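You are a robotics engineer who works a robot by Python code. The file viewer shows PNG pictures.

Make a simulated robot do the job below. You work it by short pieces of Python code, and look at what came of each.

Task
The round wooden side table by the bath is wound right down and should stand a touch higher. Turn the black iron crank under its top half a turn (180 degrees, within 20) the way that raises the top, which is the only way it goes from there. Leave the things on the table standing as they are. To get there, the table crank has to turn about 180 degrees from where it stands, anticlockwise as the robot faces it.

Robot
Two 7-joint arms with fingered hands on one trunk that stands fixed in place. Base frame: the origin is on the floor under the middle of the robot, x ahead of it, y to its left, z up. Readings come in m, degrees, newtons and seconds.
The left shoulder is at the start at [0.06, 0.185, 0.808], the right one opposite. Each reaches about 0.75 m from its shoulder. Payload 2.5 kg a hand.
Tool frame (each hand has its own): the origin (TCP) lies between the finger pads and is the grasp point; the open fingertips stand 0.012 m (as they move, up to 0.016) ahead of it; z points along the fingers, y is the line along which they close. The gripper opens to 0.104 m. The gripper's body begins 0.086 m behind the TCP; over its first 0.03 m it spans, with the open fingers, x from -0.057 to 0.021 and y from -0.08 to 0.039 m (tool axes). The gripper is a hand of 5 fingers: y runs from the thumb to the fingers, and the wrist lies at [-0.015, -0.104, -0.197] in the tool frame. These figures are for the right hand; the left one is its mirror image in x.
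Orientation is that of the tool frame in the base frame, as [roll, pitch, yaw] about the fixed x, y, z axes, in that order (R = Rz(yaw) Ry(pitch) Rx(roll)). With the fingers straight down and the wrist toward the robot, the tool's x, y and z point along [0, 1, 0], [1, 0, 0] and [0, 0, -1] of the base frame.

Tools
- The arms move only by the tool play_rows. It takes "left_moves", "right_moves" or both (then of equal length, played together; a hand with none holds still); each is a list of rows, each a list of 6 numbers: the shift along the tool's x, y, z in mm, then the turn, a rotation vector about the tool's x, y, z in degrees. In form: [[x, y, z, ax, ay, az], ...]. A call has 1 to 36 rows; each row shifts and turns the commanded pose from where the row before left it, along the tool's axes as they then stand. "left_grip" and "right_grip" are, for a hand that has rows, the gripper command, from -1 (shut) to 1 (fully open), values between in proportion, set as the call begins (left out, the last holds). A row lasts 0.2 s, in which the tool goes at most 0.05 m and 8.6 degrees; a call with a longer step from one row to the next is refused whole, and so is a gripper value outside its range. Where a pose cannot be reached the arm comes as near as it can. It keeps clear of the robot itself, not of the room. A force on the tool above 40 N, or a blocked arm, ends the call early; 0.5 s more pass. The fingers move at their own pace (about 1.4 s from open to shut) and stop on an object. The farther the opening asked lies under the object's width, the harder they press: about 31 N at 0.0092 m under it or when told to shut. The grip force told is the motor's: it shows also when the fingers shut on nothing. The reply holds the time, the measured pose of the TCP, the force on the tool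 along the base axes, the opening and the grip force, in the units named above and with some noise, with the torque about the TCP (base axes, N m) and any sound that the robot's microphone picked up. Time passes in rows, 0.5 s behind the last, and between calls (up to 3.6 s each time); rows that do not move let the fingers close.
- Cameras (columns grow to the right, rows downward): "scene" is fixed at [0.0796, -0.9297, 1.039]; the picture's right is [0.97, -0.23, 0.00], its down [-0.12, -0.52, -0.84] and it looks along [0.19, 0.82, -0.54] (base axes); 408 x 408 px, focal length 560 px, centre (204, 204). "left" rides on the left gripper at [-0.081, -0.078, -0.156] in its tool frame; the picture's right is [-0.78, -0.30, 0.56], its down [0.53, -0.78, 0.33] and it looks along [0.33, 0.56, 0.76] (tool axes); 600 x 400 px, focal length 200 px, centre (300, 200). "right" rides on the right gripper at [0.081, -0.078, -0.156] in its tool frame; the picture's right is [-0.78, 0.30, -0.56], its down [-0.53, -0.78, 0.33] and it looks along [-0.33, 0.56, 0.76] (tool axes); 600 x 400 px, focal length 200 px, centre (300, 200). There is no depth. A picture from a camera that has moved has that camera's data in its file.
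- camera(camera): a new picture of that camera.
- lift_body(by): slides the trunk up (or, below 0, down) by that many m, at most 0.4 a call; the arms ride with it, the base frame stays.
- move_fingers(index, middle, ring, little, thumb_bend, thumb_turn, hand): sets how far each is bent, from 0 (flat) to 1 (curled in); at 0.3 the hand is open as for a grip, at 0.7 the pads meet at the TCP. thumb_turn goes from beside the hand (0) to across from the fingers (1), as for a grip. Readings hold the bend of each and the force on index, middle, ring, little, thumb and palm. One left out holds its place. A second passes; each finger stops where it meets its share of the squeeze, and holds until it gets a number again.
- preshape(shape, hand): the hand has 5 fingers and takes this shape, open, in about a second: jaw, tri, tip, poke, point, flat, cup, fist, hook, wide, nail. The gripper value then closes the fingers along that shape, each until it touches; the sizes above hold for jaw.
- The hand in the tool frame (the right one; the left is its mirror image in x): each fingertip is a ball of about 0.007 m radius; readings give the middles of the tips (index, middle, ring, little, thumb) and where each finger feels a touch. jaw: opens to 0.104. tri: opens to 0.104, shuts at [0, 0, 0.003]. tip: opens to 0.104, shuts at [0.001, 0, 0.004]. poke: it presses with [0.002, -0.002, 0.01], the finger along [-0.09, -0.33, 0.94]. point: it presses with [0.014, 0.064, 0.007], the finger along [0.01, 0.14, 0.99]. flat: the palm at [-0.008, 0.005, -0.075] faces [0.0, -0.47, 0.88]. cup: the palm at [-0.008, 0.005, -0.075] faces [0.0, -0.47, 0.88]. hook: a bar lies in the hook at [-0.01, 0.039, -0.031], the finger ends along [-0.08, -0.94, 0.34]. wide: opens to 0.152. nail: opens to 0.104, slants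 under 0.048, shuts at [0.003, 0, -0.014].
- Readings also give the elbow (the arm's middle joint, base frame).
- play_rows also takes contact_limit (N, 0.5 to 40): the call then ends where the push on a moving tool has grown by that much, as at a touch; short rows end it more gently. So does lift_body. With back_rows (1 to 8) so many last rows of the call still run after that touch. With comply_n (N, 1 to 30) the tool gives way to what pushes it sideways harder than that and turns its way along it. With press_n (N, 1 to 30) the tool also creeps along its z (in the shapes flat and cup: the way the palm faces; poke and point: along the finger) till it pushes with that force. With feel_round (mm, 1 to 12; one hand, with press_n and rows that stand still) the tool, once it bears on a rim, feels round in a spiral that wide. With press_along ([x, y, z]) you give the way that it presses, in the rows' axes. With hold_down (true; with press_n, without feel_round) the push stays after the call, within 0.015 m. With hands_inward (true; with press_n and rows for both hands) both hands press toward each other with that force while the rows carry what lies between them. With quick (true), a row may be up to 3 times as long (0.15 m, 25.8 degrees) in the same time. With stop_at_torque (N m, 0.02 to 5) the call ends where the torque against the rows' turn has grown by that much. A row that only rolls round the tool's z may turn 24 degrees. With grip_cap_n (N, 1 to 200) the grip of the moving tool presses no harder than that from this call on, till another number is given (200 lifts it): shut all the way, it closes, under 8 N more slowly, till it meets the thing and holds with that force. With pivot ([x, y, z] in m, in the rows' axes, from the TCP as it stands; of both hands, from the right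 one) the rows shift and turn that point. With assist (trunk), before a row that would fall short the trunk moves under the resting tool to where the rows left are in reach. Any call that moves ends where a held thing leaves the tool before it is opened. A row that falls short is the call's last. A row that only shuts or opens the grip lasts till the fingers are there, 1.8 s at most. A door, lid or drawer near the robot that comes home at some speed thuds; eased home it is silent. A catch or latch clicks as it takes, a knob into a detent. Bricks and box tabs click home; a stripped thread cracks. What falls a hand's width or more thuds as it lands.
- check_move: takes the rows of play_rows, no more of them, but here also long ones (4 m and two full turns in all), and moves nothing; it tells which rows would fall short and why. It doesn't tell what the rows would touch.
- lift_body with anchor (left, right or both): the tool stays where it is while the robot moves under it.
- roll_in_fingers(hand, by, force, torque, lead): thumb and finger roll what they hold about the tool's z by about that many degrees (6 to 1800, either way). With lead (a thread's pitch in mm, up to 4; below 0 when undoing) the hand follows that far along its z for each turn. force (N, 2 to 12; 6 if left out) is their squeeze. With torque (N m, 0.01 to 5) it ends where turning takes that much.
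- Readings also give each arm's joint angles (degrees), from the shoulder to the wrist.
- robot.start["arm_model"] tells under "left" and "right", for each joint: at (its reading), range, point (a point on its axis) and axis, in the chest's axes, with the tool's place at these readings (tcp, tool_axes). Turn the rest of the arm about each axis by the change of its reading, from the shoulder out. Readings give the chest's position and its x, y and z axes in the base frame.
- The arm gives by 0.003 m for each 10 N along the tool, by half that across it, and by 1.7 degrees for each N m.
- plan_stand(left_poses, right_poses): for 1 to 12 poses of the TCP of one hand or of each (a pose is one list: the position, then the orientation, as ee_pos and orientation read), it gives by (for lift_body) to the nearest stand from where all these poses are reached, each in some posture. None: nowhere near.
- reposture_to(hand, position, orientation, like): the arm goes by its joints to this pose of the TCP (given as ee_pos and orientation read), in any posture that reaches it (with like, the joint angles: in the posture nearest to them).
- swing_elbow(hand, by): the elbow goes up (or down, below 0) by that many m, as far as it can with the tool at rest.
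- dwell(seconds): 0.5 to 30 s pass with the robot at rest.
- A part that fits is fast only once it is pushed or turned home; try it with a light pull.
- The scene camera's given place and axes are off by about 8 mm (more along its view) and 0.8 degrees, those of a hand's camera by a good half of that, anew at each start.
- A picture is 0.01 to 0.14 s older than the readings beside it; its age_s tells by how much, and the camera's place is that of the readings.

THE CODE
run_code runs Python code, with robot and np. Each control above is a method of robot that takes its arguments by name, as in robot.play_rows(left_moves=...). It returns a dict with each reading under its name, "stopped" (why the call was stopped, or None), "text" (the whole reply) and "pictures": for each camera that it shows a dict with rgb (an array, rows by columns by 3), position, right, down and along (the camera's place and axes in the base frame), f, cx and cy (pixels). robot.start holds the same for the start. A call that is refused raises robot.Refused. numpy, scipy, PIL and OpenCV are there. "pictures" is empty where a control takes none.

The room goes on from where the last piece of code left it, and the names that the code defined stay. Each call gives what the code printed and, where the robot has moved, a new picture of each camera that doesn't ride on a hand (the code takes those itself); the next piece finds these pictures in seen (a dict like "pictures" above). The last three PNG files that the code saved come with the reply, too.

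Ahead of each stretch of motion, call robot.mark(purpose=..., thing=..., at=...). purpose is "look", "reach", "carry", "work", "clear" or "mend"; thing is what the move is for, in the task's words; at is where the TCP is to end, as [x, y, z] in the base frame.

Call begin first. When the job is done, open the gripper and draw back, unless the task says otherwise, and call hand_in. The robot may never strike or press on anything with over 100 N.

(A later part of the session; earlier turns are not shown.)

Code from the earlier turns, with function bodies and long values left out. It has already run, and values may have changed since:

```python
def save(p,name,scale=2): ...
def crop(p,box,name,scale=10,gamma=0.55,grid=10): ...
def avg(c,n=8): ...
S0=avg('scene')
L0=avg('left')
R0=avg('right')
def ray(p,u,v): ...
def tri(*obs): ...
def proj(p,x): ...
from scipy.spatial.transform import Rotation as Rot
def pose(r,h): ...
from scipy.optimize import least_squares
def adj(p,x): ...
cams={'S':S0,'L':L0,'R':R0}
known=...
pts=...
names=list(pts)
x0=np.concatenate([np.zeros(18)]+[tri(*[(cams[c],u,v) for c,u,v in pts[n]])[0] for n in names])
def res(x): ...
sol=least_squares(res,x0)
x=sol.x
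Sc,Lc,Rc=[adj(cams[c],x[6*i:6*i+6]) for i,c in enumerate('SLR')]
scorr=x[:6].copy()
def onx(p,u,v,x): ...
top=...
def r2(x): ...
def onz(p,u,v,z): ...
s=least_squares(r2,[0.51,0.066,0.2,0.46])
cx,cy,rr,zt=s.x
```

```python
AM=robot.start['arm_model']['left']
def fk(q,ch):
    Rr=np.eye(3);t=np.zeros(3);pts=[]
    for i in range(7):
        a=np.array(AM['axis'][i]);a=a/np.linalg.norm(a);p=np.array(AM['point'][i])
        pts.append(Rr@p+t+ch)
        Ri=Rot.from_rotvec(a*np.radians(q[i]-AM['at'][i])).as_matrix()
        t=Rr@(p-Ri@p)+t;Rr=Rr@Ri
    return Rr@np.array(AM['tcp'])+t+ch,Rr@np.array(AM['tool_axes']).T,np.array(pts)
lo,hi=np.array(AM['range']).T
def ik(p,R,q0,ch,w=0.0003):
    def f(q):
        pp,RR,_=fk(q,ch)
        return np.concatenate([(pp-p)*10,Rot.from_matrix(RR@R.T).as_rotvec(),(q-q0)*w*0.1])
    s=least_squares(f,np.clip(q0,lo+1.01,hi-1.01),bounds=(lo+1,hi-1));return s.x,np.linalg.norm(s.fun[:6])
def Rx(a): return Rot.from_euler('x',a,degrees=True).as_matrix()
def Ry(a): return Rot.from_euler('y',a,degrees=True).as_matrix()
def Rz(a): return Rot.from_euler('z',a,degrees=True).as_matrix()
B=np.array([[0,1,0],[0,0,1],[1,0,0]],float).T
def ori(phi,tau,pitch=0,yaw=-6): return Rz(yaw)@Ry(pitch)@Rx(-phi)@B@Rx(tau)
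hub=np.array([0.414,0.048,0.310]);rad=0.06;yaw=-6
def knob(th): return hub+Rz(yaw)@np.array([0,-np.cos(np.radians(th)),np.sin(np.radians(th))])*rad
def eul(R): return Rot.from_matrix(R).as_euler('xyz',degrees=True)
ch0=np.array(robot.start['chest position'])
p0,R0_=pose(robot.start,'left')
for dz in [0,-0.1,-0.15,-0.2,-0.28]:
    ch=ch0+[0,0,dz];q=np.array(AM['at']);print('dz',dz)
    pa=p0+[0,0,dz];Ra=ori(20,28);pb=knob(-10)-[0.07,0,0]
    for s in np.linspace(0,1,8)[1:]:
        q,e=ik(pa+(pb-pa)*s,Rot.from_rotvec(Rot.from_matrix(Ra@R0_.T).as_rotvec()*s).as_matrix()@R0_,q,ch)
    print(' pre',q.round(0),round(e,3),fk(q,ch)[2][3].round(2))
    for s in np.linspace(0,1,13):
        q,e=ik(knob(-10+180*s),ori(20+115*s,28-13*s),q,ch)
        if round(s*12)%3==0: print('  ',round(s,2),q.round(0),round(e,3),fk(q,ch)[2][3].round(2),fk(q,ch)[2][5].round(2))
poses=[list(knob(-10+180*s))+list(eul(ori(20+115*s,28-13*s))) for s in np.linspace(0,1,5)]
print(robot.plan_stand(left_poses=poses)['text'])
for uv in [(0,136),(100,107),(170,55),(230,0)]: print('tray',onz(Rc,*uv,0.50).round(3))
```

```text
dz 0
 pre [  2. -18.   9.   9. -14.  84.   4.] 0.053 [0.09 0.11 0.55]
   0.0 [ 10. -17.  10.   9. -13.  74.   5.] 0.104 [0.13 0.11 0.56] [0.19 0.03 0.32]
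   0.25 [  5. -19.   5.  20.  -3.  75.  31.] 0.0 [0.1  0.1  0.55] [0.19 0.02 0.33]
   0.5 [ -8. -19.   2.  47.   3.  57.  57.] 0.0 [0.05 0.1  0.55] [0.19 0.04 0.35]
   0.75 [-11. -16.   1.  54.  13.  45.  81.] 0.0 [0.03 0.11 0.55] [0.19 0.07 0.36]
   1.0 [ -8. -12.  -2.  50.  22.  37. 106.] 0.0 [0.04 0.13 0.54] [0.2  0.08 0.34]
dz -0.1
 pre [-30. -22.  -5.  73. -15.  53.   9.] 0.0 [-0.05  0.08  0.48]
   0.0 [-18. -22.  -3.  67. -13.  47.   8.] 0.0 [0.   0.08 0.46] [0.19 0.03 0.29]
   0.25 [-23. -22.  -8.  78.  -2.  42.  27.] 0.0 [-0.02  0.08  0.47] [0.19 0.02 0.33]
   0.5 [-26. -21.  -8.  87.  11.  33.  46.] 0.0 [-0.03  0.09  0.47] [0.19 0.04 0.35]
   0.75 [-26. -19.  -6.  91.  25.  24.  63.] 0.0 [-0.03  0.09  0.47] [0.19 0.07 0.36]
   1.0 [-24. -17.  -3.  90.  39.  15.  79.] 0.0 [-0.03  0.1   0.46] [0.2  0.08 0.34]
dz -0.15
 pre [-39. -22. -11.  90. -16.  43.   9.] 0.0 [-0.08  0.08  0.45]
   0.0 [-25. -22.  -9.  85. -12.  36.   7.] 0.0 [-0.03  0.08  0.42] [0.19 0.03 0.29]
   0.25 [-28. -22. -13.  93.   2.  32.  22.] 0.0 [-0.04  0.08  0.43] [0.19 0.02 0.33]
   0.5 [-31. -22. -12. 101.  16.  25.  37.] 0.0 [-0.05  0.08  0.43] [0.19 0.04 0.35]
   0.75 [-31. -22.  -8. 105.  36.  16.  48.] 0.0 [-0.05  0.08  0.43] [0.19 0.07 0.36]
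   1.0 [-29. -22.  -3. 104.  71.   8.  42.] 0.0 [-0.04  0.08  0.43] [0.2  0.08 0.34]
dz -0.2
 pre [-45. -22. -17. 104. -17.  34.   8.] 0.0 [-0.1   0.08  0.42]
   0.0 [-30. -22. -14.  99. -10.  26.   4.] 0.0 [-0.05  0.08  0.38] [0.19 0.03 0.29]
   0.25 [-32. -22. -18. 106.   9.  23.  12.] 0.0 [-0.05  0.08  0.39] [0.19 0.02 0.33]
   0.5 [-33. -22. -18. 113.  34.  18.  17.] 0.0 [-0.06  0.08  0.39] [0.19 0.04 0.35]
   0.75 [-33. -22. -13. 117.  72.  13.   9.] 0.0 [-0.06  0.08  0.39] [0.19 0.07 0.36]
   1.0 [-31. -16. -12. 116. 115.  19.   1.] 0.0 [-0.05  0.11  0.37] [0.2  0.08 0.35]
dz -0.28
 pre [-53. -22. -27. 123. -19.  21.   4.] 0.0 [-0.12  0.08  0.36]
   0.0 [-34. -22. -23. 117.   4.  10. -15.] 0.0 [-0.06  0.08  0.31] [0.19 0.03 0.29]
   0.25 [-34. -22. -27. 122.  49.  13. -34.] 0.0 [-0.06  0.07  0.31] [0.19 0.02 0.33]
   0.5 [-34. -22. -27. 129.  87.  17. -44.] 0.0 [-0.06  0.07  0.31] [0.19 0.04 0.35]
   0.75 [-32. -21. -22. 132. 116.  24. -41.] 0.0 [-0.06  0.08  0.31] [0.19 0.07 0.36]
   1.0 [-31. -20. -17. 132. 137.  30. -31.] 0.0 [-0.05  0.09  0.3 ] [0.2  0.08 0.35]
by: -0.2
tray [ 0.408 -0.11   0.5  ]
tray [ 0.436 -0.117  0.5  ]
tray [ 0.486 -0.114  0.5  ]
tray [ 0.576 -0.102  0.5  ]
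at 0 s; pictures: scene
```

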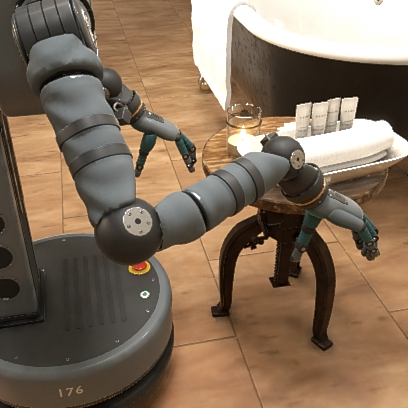

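```python
for uv in [(44,320),(44,272),(0,328)]: print('column',onz(Sc,*uv,0.218).round(3))
def ik2(p,R,q0,ch,ey=0.2):
    def f(q):
        pp,RR,pt=fk(q,ch)
        return np.concatenate([(pp-p)*10,Rot.from_matrix(RR@R.T).as_rotvec(),(q-q0)*0.00003,[0.2*(pt[3][1]-ey)]])
    s=least_squares(f,np.clip(q0,lo+1.01,hi-1.01),bounds=(lo+1,hi-1));return s.x,np.linalg.norm(s.fun[:6])
for dz in [-0.1,-0.13,-0.16,-0.2]:
    ch=ch0+[0,0,dz];q=np.array(AM['at']);print('dz',dz)
    pa=p0+[0,0,dz];Ra=ori(20,28);pb=knob(-10)-[0.07,0,0]
    for s in np.linspace(0,1,8)[1:]:
        q,e=ik2(pa+(pb-pa)*s,Rot.from_rotvec(Rot.from_matrix(Ra@R0_.T).as_rotvec()*s).as_matrix()@R0_,q,ch)
    print(' pre',q.round(0),round(e,3),fk(q,ch)[2][3].round(2),fk(q,ch)[2][5].round(2))
    for s in np.linspace(0,1,13):
        q,e=ik2(knob(-10+180*s),ori(20+115*s,28-13*s),q,ch)
        if round(s*12)%3==0: print('  ',round(s,2),q.round(0),round(e,3),fk(q,ch)[2][3].round(2),fk(q,ch)[2][5].round(2))
for pitch in [0,10]:
  poses=[list(knob(-10+180*s))+list(eul(ori(20+115*s,28-13*s,pitch))) for s in np.linspace(0,1,5)]
  print(robot.plan_stand(left_poses=poses)['text'])
  for ps in poses+[list(pb)+list(eul(ori(20,28,pitch)))]: print('  ',robot.plan_stand(left_poses=[ps])['text'])
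```

```text
column [-0.045 -0.073  0.218]
column [-0.047  0.078  0.218]
column [-0.129 -0.076  0.218]
dz -0.1
 pre [ -15.    7.  -51.   73. -128.  -64.  151.] 0.0 [0.   0.2  0.44] [0.12 0.03 0.29]
   0.0 [  -2.    7.  -56.   67. -116.  -63.  150.] 0.0 [0.06 0.2  0.44] [0.19 0.03 0.29]
   0.25 [  -7.    7.  -50.   78. -115.  -60.  170.] 0.0 [0.04 0.2  0.44] [0.19 0.02 0.33]
   0.5 [ -9.  12. -49.  97. -90. -60. 171.] 0.155 [0.03 0.23 0.44] [0.19 0.04 0.38]
   0.75 [-30. -22.  -3. 105. -86.  -4. 171.] 0.211 [-0.04  0.08  0.48] [0.2  0.09 0.4 ]
   1.0 [-18.   5. -28.  90.  87.  38.  54.] 0.0 [-0.01  0.2   0.45] [0.2  0.08 0.34]
dz -0.13
 pre [ -21.    6.  -46.   84. -132.  -57.  148.] 0.0 [-0.02  0.2   0.42] [0.12 0.03 0.29]
   0.0 [  -8.    6.  -48.   78. -121.  -54.  145.] 0.0 [0.04 0.2  0.41] [0.19 0.03 0.29]
   0.25 [ -11.    6.  -46.   87. -115.  -55.  164.] 0.0 [0.02 0.2  0.41] [0.19 0.02 0.33]
   0.5 [ -9.  14. -51. 101. -90. -62. 171.] 0.089 [0.03 0.24 0.41] [0.19 0.04 0.37]
   0.75 [-31. -22.  -6. 110. -87.  -7. 171.] 0.16 [-0.05  0.08  0.45] [0.2  0.08 0.39]
   1.0 [-28. -22.   1. 102. -57.  -2. 171.] 0.077 [-0.04  0.08  0.45] [0.2  0.1  0.36]
dz -0.16
 pre [ -25.    6.  -43.   93. -132.  -51.  143.] 0.0 [-0.04  0.2   0.4 ] [0.12 0.03 0.29]
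   0.0 [ -12.    6.  -44.   88. -120.  -48.  139.] 0.0 [0.02 0.2  0.38] [0.19 0.03 0.29]
   0.25 [ -14.    6.  -44.   96. -113.  -51.  157.] 0.0 [0.01 0.2  0.38] [0.19 0.02 0.33]
   0.5 [ -9.  15. -51. 105. -91. -62. 171.] 0.022 [0.03 0.24 0.38] [0.19 0.04 0.35]
   0.75 [-32. -22.  -9. 114. -89.  -9. 171.] 0.108 [-0.06  0.08  0.43] [0.2  0.08 0.38]
   1.0 [-30. -22.  -3. 108. -58.  -6. 171.] 0.042 [-0.05  0.08  0.42] [0.2  0.09 0.35]
dz -0.2
 pre [ -29.    6.  -42.  104. -130.  -45.  136.] 0.0 [-0.06  0.2   0.36] [0.12 0.03 0.29]
   0.0 [ -15.    6.  -42.   99. -116.  -43.  129.] 0.0 [0.01 0.2  0.34] [0.19 0.03 0.29]
   0.25 [ -16.    6.  -43.  106. -107.  -47.  146.] 0.0 [0.   0.2  0.34] [0.19 0.02 0.33]
   0.5 [-19.   6. -39. 113. -97. -47. 164.] 0.0 [-0.01  0.2   0.35] [0.19 0.04 0.35]
   0.75 [-32. -17. -17. 119. -88. -19. 171.] 0.038 [-0.06  0.1   0.38] [0.19 0.07 0.36]
   1.0 [-32. -20.  -9. 116. -59. -14. 171.] 0.004 [-0.05  0.09  0.38] [0.2  0.08 0.35]
by: -0.2
   by: -0.2
   by: -0.2
   by: -0.1
   by: -0.1
   by: -0.1
   by: -0.2
by: -0.1
   by: -0.2
   by: -0.1
   by: -0.1
   by: -0.1
   by: -0.1
   by: -0.1
at 0 s; pictures: scene
```

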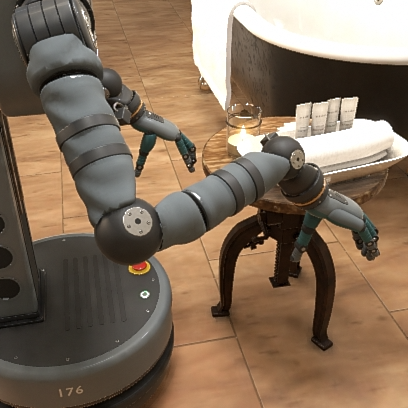

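```python
# rough sphere model of the left hand (tool frame) : centre, radius
def handpts(op=0.104):
    h=op/2+0.007;S=[]
    for x,zt_ in [(-0.006,0.003),(0.011,0.004),(0.028,0.0),(0.043,-0.019)]:
        tip=np.array([x,h,zt_]);mcp=np.array([x*1.15-0.004,0.028,-0.08+min(0,zt_)*0.3]);pip=np.array([x*1.1-0.002,0.03+0.55*h,-0.04+zt_*0.5])
        for s in [0,.33,.66]: S.append((*(tip+(pip-tip)*s),0.009));S.append((*(pip+(mcp-pip)*s),0.011))
        S.append((*mcp,0.014))
    tip=np.array([0,-h,0.002]);b=np.array([0,-0.04,-0.10])
    for s in [0,.25,.5,.75,1]: S.append((*(tip+(b-tip)*s),0.009+0.012*s))
    for x in(0,0.035):
        for s in [0.2,0.4,0.6]: S.append((x,0.028-0.132*s,-0.08-0.117*s,0.024))
    S.append((0.015,-0.075,-0.158,0.042));S.append((0.015,-0.104,-0.197,0.045));S.append((-0.086,-0.084,-0.166,0.028))
    return np.array(S)
TC=np.array([0.509,0.066])
legd=np.array([np.cos(np.radians(173.6)),np.sin(np.radians(173.6))])
def legpt(uv):
    o,d=ray(Sc,*uv);n=np.array([-legd[1],legd[0],0]);c=np.array([*TC,0])
    t=(c-o)@n/(d@n);X=o+t*d;return ((X[:2]-TC)@legd).round(3),X[2].round(3)
prof=np.array([legpt(uv) for uv in [(257,217.5),(248,221),(237,227),(229,236),(223,247),(220.5,262),(220.5,290)]]);print(prof)
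def clear(p,R,op):
    S=handpts(op);X=p+S[:,:3]@R.T;r=S[:,3]
    def cyl(c,rad,z0,z1):
        a=np.linalg.norm(X[:,:2]-c,axis=1)-rad;b=np.maximum(z0-X[:,2],X[:,2]-z1)
        return (np.hypot(np.maximum(a,0),np.maximum(b,0))+np.minimum(np.maximum(a,b),0)-r).min()
    L=np.array([prof[i]+(prof[i+1]-prof[i])*s for i in range(len(prof)-1) for s in np.linspace(0,1,6)])
    n=np.array([-legd[1],legd[0]]);u=(X[:,:2]-TC)@legd;w=np.maximum(np.abs((X[:,:2]-TC)@n)-0.013,0)
    dl=np.sqrt((u[:,None]-L[:,0])**2+(X[:,2:3]-L[:,1])**2+w[:,None]**2).min(1)-r
    return dict(top=round(cyl(TC,0.197,0.429,0.6),3),base=round(min(cyl([0,0],0.225,0,0.22),cyl([0.163,0.046],0.022,0,0.236)),3),leg=round(dl.min(),3))
dz=-0.14;ch=ch0+[0,0,dz];qs=np.array(AM['at'])
Rpre=ori(20,25,6);ppre=knob(-10)-[0.07,0,0]
qpre,e=ik2(ppre,Rpre,np.array([-20,6,-45,85,50,55,-35.]),ch,0.2);print(qpre.round(0),e)
for s in np.linspace(0,1,11):
    p,R,pt=fk(qs+(qpre-qs)*s,ch);print(round(s,1),p.round(3),clear(p,R,0.104),pt[5].round(2),pt[3].round(2))
q=qpre
for s in np.linspace(0,1,13):
    p=knob(-10+180*s);R=ori(20+120*s,25-15*s,6);q,e=ik2(p,R,q,ch);print(round(s,2),q.round(0),round(e,3),clear(p,R,0.016))
```

```text
[[0.069 0.294]
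 [0.09  0.286]
 [0.115 0.271]
 [0.133 0.246]
 [0.146 0.215]
 [0.151 0.17 ]
 [0.15  0.08 ]]
[-24.   6. -45.  90.  53.  53. -39.] 1.1015703986916322e-06
0.0 [0.239 0.114 0.282] {'top': np.float64(0.063), 'base': np.float64(0.051), 'leg': np.float64(0.079)} [0.13 0.13 0.48] [-0.1   0.23  0.45]
0.1 [0.254 0.061 0.277] {'top': np.float64(0.058), 'base': np.float64(0.03), 'leg': np.float64(0.06)} [0.14 0.12 0.46] [-0.09  0.22  0.45]
0.2 [0.265 0.013 0.281] {'top': np.float64(0.052), 'base': np.float64(0.032), 'leg': np.float64(0.066)} [0.14 0.11 0.44] [-0.09  0.22  0.44]
0.3 [ 0.273 -0.028  0.291] {'top': np.float64(0.049), 'base': np.float64(0.038), 'leg': np.float64(0.09)} [0.14 0.09 0.42] [-0.08  0.22  0.44]
0.4 [ 0.282 -0.058  0.304] {'top': np.float64(0.045), 'base': np.float64(0.045), 'leg': np.float64(0.117)} [0.14 0.08 0.41] [-0.08  0.22  0.44]
0.5 [ 0.292 -0.077  0.317] {'top': np.float64(0.039), 'base': np.float64(0.058), 'leg': np.float64(0.135)} [0.14 0.07 0.39] [-0.07  0.21  0.43]
0.6 [ 0.303 -0.084  0.327] {'top': np.float64(0.032), 'base': np.float64(0.072), 'leg': np.float64(0.139)} [0.14 0.06 0.37] [-0.06  0.21  0.43]
0.7 [ 0.315 -0.079  0.332] {'top': np.float64(0.023), 'base': np.float64(0.074), 'leg': np.float64(0.132)} [0.13 0.05 0.35] [-0.05  0.21  0.42]
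0.8 [ 0.326 -0.064  0.329] {'top': np.float64(0.02), 'base': np.float64(0.058), 'leg': np.float64(0.115)} [0.13 0.04 0.34] [-0.05  0.21  0.42]
0.9 [ 0.335 -0.041  0.318] {'top': np.float64(0.029), 'base': np.float64(0.044), 'leg': np.float64(0.093)} [0.12 0.03 0.32] [-0.04  0.2   0.42]
1.0 [ 0.338 -0.011  0.3  ] {'top': np.float64(0.047), 'base': np.float64(0.032), 'leg': np.float64(0.067)} [0.12 0.02 0.31] [-0.03  0.2   0.41]
0.0 [-10.   6. -46.  85.  65.  50. -43.] 0.0 {'top': np.float64(0.05), 'base': np.float64(0.027), 'leg': np.float64(0.027)}
0.08 [-10.   6. -48.  87.  68.  53. -38.] 0.0 {'top': np.float64(0.038), 'base': np.float64(0.038), 'leg': np.float64(0.032)}
0.17 [-10.   6. -48.  90.  72.  55. -32.] 0.0 {'top': np.float64(0.028), 'base': np.float64(0.049), 'leg': np.float64(0.036)}
0.25 [-11.   6. -48.  93.  75.  56. -26.] 0.0 {'top': np.float64(0.02), 'base': np.float64(0.06), 'leg': np.float64(0.039)}
0.33 [-12.   6. -47.  96.  78.  57. -21.] 0.0 {'top': np.float64(0.016), 'base': np.float64(0.071), 'leg': np.float64(0.041)}
0.42 [-13.   6. -45.  99.  81.  57. -15.] 0.0 {'top': np.float64(0.016), 'base': np.float64(0.081), 'leg': np.float64(0.042)}
0.5 [-15.   6. -43. 102.  85.  57. -10.] 0.0 {'top': np.float64(0.019), 'base': np.float64(0.09), 'leg': np.float64(0.041)}
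0.58 [-16.   6. -41. 105.  90.  56.  -4.] 0.0 {'top': np.float64(0.025), 'base': np.float64(0.097), 'leg': np.float64(0.038)}
0.67 [-17.   6. -38. 107.  95.  55.   1.] 0.0 {'top': np.float64(0.028), 'base': np.float64(0.102), 'leg': np.float64(0.033)}
0.75 [-18.   6. -36. 108. 101.  54.   6.] 0.0 {'top': np.float64(0.033), 'base': np.float64(0.106), 'leg': np.float64(0.027)}
0.83 [-19.   6. -34. 109. 107.  52.  11.] 0.0 {'top': np.float64(0.038), 'base': np.float64(0.107), 'leg': np.float64(0.018)}
0.92 [-19.   6. -31. 109. 113.  50.  15.] 0.0 {'top': np.float64(0.039), 'base': np.float64(0.103), 'leg': np.float64(0.008)}
1.0 [-20.   5. -29. 109. 121.  48.  20.] 0.0 {'top': np.float64(0.042), 'base': np.float64(0.097), 'leg': np.float64(-0.002)}
at 0 s; pictures: none, as the robot has not moved
```

```python
robot.mark(purpose="reach",thing="table crank",at=[0.238,0.114,0.277])
r=robot.lift_body(by=-0.145);print(r['text'])
L1=avg('left')
save(L1,'a.png',2)
```

```text
time_s: 2.4
left_ee_pos: [0.2368, 0.1156, 0.2776]
left_orientation: [-179.9, -0.2, 90.0]
left_force: [-0.4, 0.2, -0.3]
left_ft_torque: [0.02, 0.03, 0.02]
left_grip_width: 0.1034
left_gripper_force: 0.0
left_shape: jaw
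left_bend: [0.3, 0.3, 0.3, 0.3, 0.3, 0.97]
left_finger forces: [0.0, 0.1, 0.0, 0.1, 0.0, 0.0]
left_fingertips: [[-0.0057, 0.0582, 0.0033], [0.0108, 0.0596, 0.0039], [0.0278, 0.0597, -0.0005], [0.0435, 0.057, -0.0188], [-0.0011, -0.0596, 0.0022]]
left_joint angles: [-41.4, 10.8, -21.8, 142.0, -21.2, -65.6, 24.1]
left_elbow: [-0.1019, 0.2303, 0.4543]
right_ee_pos: [0.4569, -0.2569, 0.3016]
right_orientation: [-179.9, -0.1, 90.1]
right_force: [0.2, -0.4, -0.5]
right_ft_torque: [0.03, 0.02, -0.02]
right_grip_width: 0.1033
right_gripper_force: 0.1
right_shape: jaw
right_bend: [0.3, 0.3, 0.3, 0.3, 0.3, 0.97]
right_finger forces: [0.0, 0.1, 0.0, 0.0, 0.0, 0.0]
right_fingertips: [[0.0056, 0.0586, 0.0029], [-0.0104, 0.0588, 0.0039], [-0.0275, 0.0591, -0.0002], [-0.0428, 0.0573, -0.0187], [-0.0002, -0.0603, 0.0023]]
right_joint angles: [13.3, 48.1, -24.3, 106.9, 30.5, -63.8, 32.3]
right_elbow: [0.1205, -0.3829, 0.4889]
trunk travel left (down, up): [-0.218, 0.632]
chest position: [0.0006, -0.0009, 0.6634]
chest axes: [[1.0, 0.0, -0.0015], [0.0, 1.0, 0.0009], [0.0015, -0.0009, 1.0]]
at 2 s; pictures: scene, a.png
```

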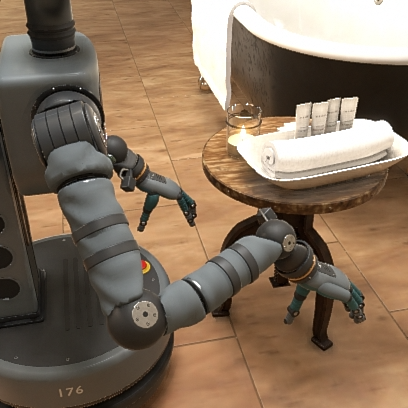

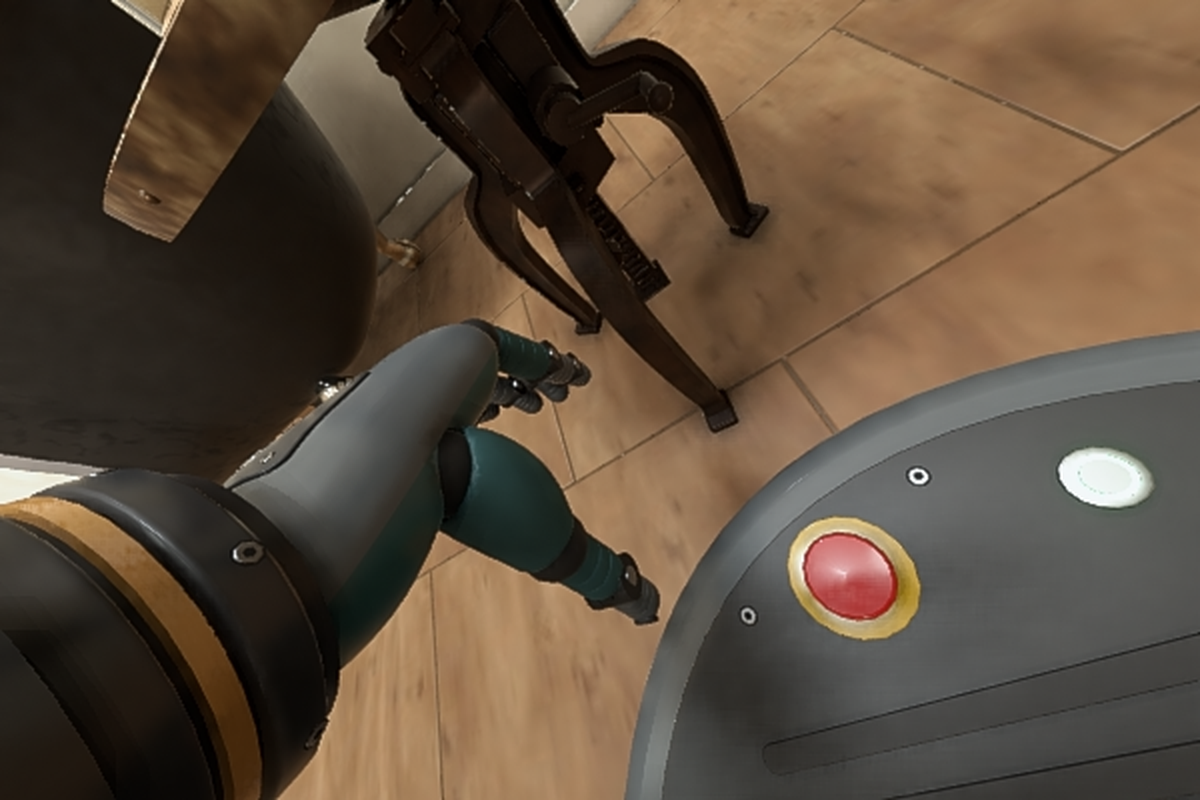

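```python
S1=avg('scene')
crop(L1,(240,0,360,120),'a.png',10,0.4)
crop(L1,(160,0,400,230),'b.png',5,0.5)
crop(S1,(195,90,408,230),'c.png',6,1.0)
print({k:v for k,v in L1.items() if k!='rgb'})
```

```text
{'position': array([0.1599, 0.0338, 0.4327]), 'right': array([-0.2977, -0.7746, -0.5579]), 'down': array([-0.7767,  0.5364, -0.3301]), 'along': array([ 0.555 ,  0.3351, -0.7613]), 'f': 199.9, 'cx': 300.0, 'cy': 200.0, 'age_s': 0.05}
at 2 s; pictures: a.png, b.png, c.png
```

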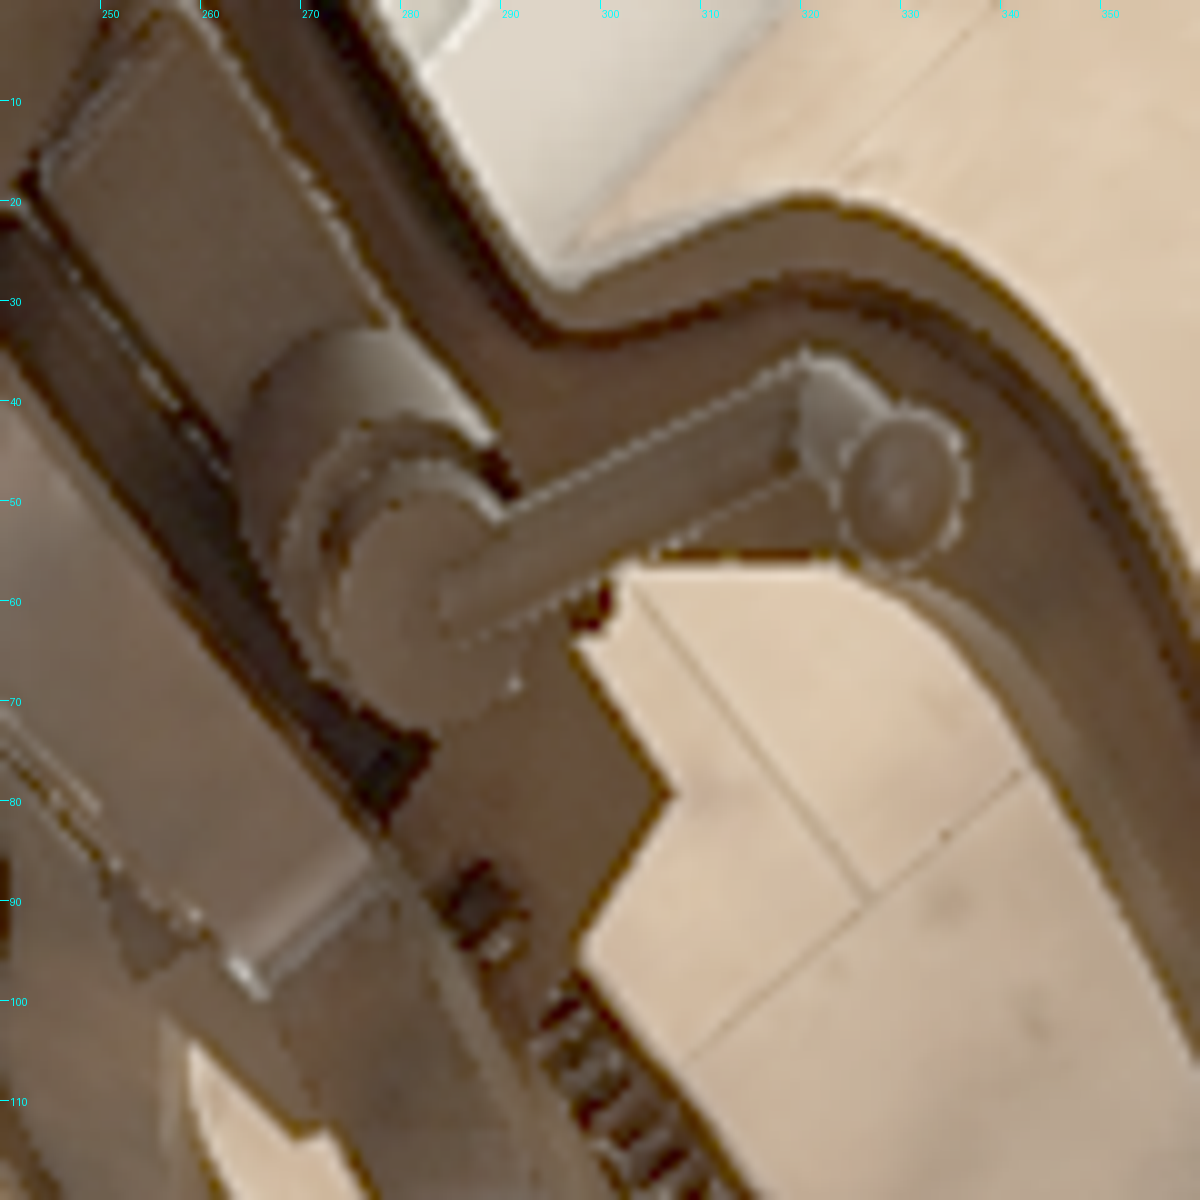

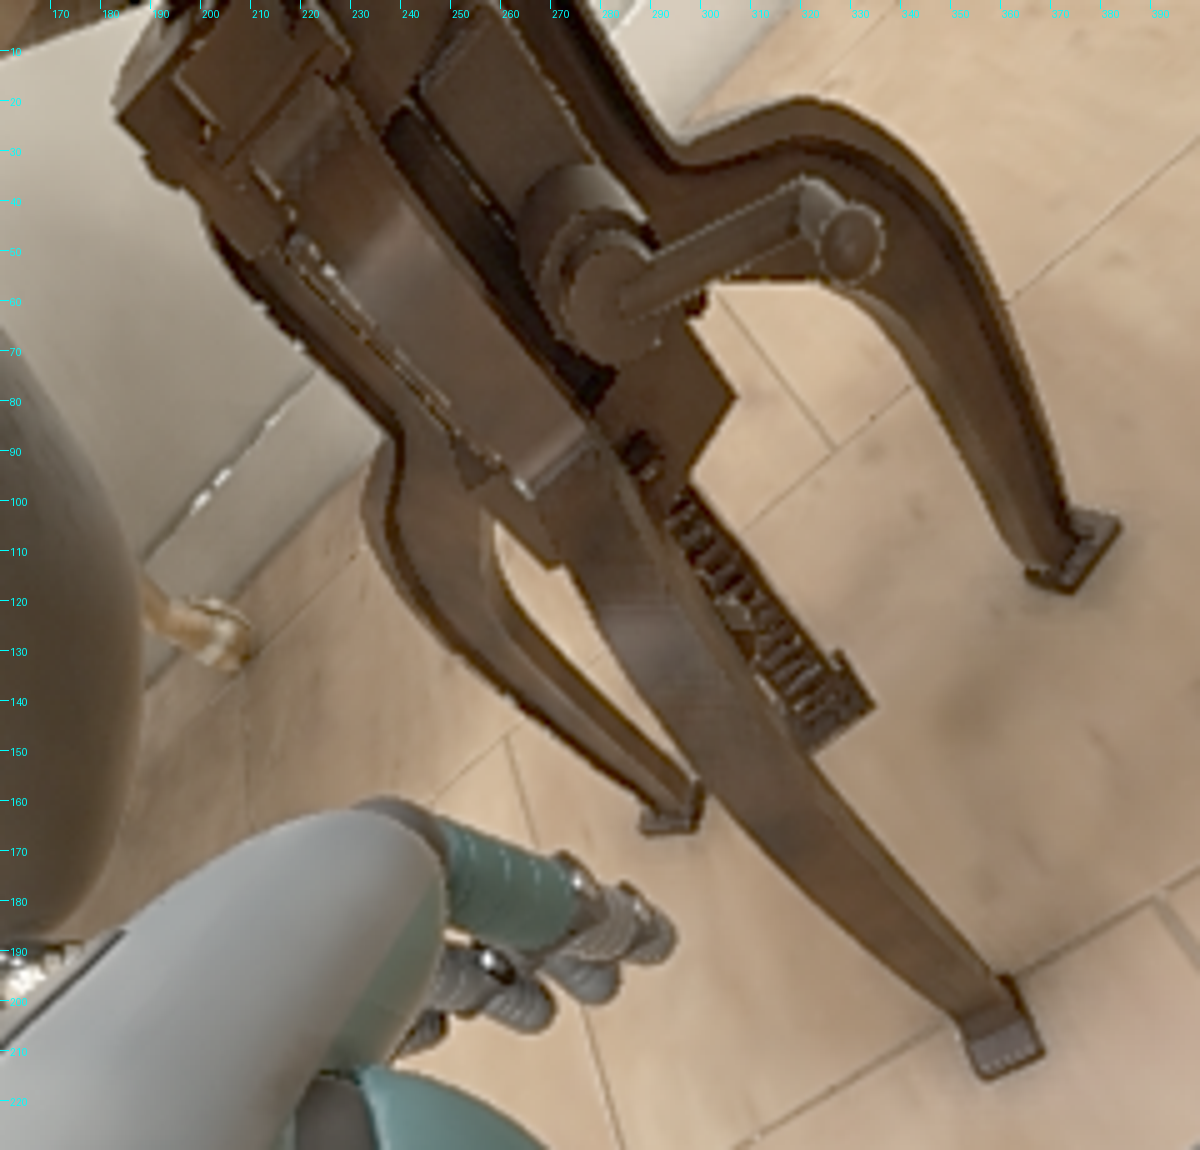

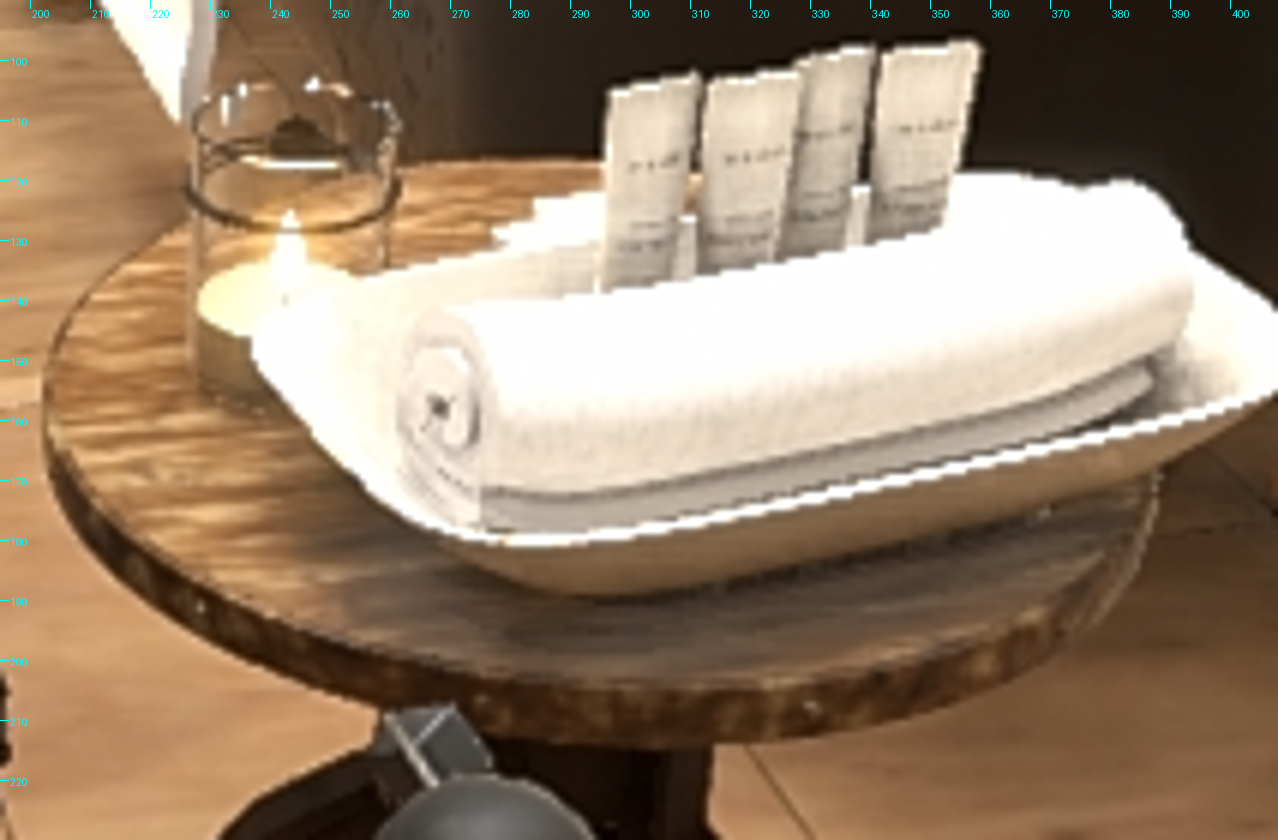

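```python
lcorr=x[6:12].copy()
L1c=adj(L1,lcorr);S1c=adj(S1,scorr)
print('knob',tri((Lc,367.2,126.3),(L1c,330.2,48.7)),tri((Lc,367.2,126.3),(L1c,330.2,48.7),(Sc,254.3,239.5)), tri((L0,367.2,126.3),(L1,330.2,48.7)))
print('elbow',tri((Lc,359.8,117.8),(L1c,321,41.5)),tri((Lc,359.8,117.8),(L1c,321,41.5),(Sc,266.5,237)))
print('floor',tri((Lc,403,202),(L1c,391.5,179)),tri((Lc,423,60),(L1c,418,15)))
print('legknee',tri((Lc,312.7,147.3),(L1c,264,97)))
for xx in [0.432,0.436,0.44]: print('hub',onx(L1c,283.5,60.5,xx),proj(Lc,onx(L1c,283.5,60.5,xx)),proj(Sc,onx(L1c,283.5,60.5,xx)))
ch=np.array(r['chest position']);qs=np.array(r['left_joint angles'])
Rpre=ori(20,25,6);ppre=np.array([0.325,-0.005,0.305])
qpre,e=ik2(ppre,Rpre,np.array([-20,6,-45,85,50,55,-35.]),ch,0.21);print(qpre.round(0),e)
for s in np.linspace(0,1,11):
    p,R,pt=fk(qs+(qpre-qs)*s,ch);print(round(s,1),p.round(3),[float(v) for v in clear(p,R,0.104).values()],pt[5].round(2),pt[3].round(2))
print(eul(Rpre))
```

```text
knob (array([ 0.4133, -0.0124,  0.2942]), [0.0004, 0.0004]) (array([ 0.4079, -0.0113,  0.2984]), [0.0012, 0.0013, 0.0005]) (array([ 0.4147, -0.0091,  0.2945]), [0.0007, 0.0007])
elbow (array([ 0.4399, -0.0117,  0.2947]), [0.0001, 0.0001]) (array([ 0.4351, -0.0105,  0.2989]), [0.0007, 0.0016, 0.0014])
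floor (array([ 0.3691, -0.0021,  0.019 ]), [0.0001, 0.0001]) (array([ 0.7767, -0.3203, -0.0074]), [0.0003, 0.0003])
legknee (array([0.4679, 0.0911, 0.2819]), [0.0007, 0.0007])
hub [0.432  0.0371 0.3142] [334.19858166 131.56400519] [258.78771701 219.67063884]
hub [0.436  0.0372 0.3124] [333.70252528 130.89821899] [260.45377483 220.08243497]
hub [0.44   0.0372 0.3107] [333.23870405 130.17663637] [262.13130979 220.4815681 ]
[-26.   8. -46.  94.  54.  53. -41.] 1.5844855530648127e-06
0.0 [0.237 0.115 0.278] [0.067, 0.047, 0.079] [0.13 0.13 0.48] [-0.1   0.23  0.45]
0.1 [0.251 0.061 0.275] [0.062, 0.026, 0.061] [0.13 0.12 0.46] [-0.1   0.23  0.45]
0.2 [0.26  0.012 0.28 ] [0.056, 0.028, 0.069] [0.14 0.11 0.44] [-0.09  0.22  0.44]
0.3 [ 0.268 -0.028  0.292] [0.052, 0.038, 0.095] [0.14 0.1  0.42] [-0.09  0.22  0.44]
0.4 [ 0.275 -0.058  0.307] [0.045, 0.046, 0.122] [0.13 0.08 0.41] [-0.08  0.22  0.43]
0.5 [ 0.284 -0.076  0.322] [0.037, 0.058, 0.141] [0.13 0.07 0.39] [-0.07  0.22  0.43]
0.6 [ 0.294 -0.082  0.333] [0.026, 0.072, 0.146] [0.13 0.06 0.37] [-0.07  0.22  0.43]
0.7 [ 0.305 -0.076  0.339] [0.021, 0.078, 0.139] [0.12 0.05 0.36] [-0.06  0.22  0.42]
0.8 [ 0.315 -0.061  0.336] [0.018, 0.064, 0.123] [0.12 0.04 0.34] [-0.06  0.21  0.42]
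0.9 [ 0.323 -0.036  0.324] [0.023, 0.052, 0.102] [0.11 0.04 0.33] [-0.05  0.21  0.42]
1.0 [ 0.325 -0.005  0.305] [0.041, 0.039, 0.075] [0.1  0.03 0.31] [-0.04  0.21  0.41]
[121.38198413  19.88580118  86.1787814 ]
at 2 s; pictures: none, as the robot has not moved
```

```python
ppre=np.array([0.325,-0.005,0.300])
qpre,e=ik2(ppre,Rpre,qpre,ch,0.21)
robot.mark(purpose="reach",thing="table crank",at=ppre.tolist())
r=robot.reposture_to(hand='left',position=ppre.tolist(),orientation=eul(Rpre).tolist(),like=qpre.tolist());print(r['text'])
L2=avg('left');save(L2,'a.png',2)
```

```text
time_s: 5.7
left_ee_pos: [0.325, -0.0051, 0.2992]
left_orientation: [121.4, 19.8, 86.3]
left_force: [1.0, -0.7, 0.9]
left_ft_torque: [0.01, 0.0, -0.03]
left_grip_width: 0.1034
left_gripper_force: 0.0
left_shape: jaw
left_bend: [0.3, 0.3, 0.3, 0.3, 0.3, 0.97]
left_finger forces: [0.1, 0.0, 0.1, 0.0, 0.1, 0.0]
left_fingertips: [[-0.0057, 0.0582, 0.0033], [0.0108, 0.0596, 0.0039], [0.0278, 0.0597, -0.0005], [0.0435, 0.057, -0.0188], [-0.0011, -0.0596, 0.0022]]
left_joint angles: [-25.5, 8.2, -45.8, 93.0, 53.3, 53.5, -40.0]
left_elbow: [-0.0448, 0.2114, 0.4165]
right_ee_pos: [0.4561, -0.2569, 0.301]
right_orientation: [-179.9, -0.1, 90.1]
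right_force: [0.7, 0.8, 0.1]
right_ft_torque: [-0.01, -0.02, 0.01]
right_grip_width: 0.1033
right_gripper_force: 0.0
right_shape: jaw
right_bend: [0.3, 0.3, 0.3, 0.3, 0.3, 0.97]
right_finger forces: [0.0, 0.0, 0.1, 0.1, 0.0, 0.1]
right_fingertips: [[0.0056, 0.0586, 0.0029], [-0.0104, 0.0588, 0.0039], [-0.0275, 0.0591, -0.0002], [-0.0428, 0.0573, -0.0187], [-0.0002, -0.0603, 0.0023]]
right_joint angles: [13.1, 48.2, -24.3, 107.1, 30.5, -63.8, 32.4]
right_elbow: [0.1175, -0.38, 0.4869]
trunk travel left (down, up): [-0.218, 0.632]
chest position: [0.0007, -0.0012, 0.6629]
chest axes: [[1.0, 0.0, -0.0016], [0.0, 1.0, 0.0013], [0.0016, -0.0013, 1.0]]
at 6 s; pictures: scene, a.png
```

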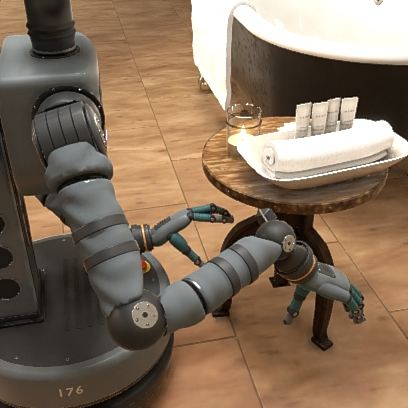

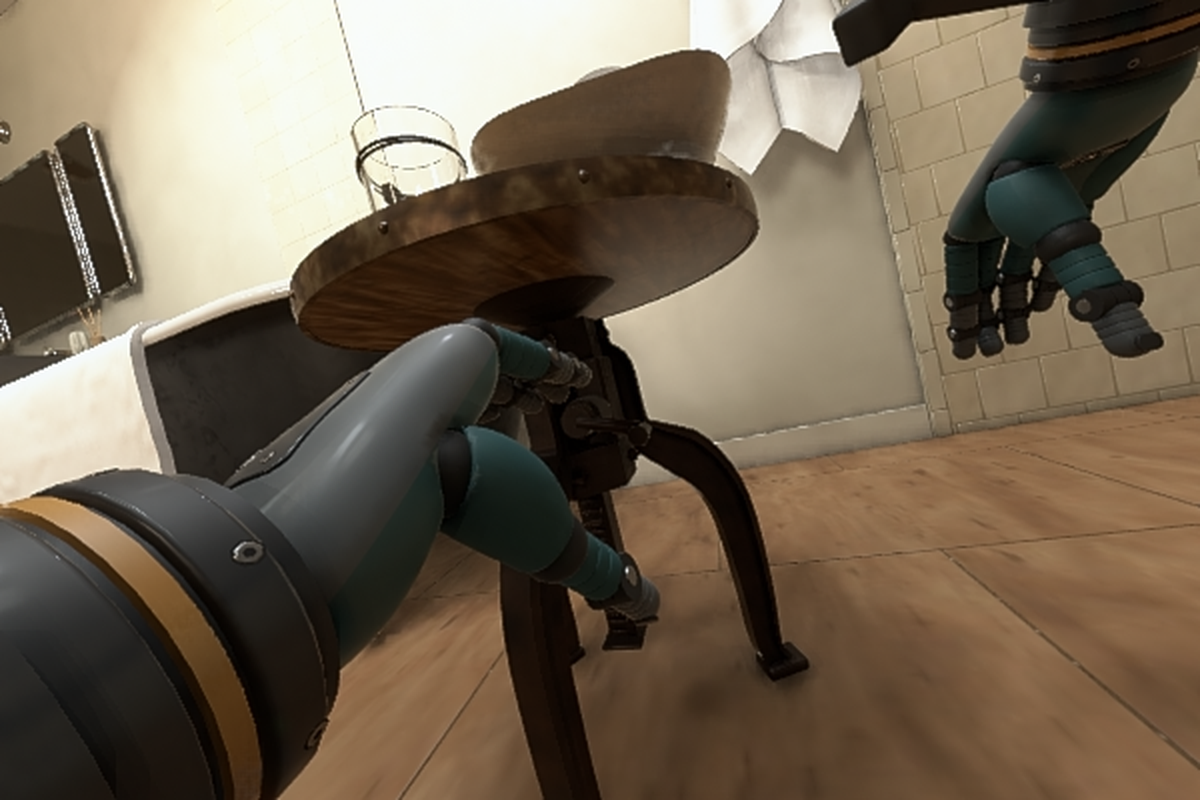

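```python
L2=avg('left',16)
crop(L2,(265,180,340,255),'a.png',16,0.35,5)
crop(L2,(225,130,410,400),'b.png',4,0.45)
print({k:v for k,v in L2.items() if k!='rgb'})
```

```text
{'position': array([ 0.1475, -0.0646,  0.3412]), 'right': array([ 0.2613, -0.9331, -0.2473]), 'down': array([-0.1084,  0.2263, -0.968 ]), 'along': array([ 0.9591,  0.2797, -0.0421]), 'f': 199.9, 'cx': 300.0, 'cy': 200.0, 'age_s': 0.041}
at 6 s; pictures: a.png, b.png
```

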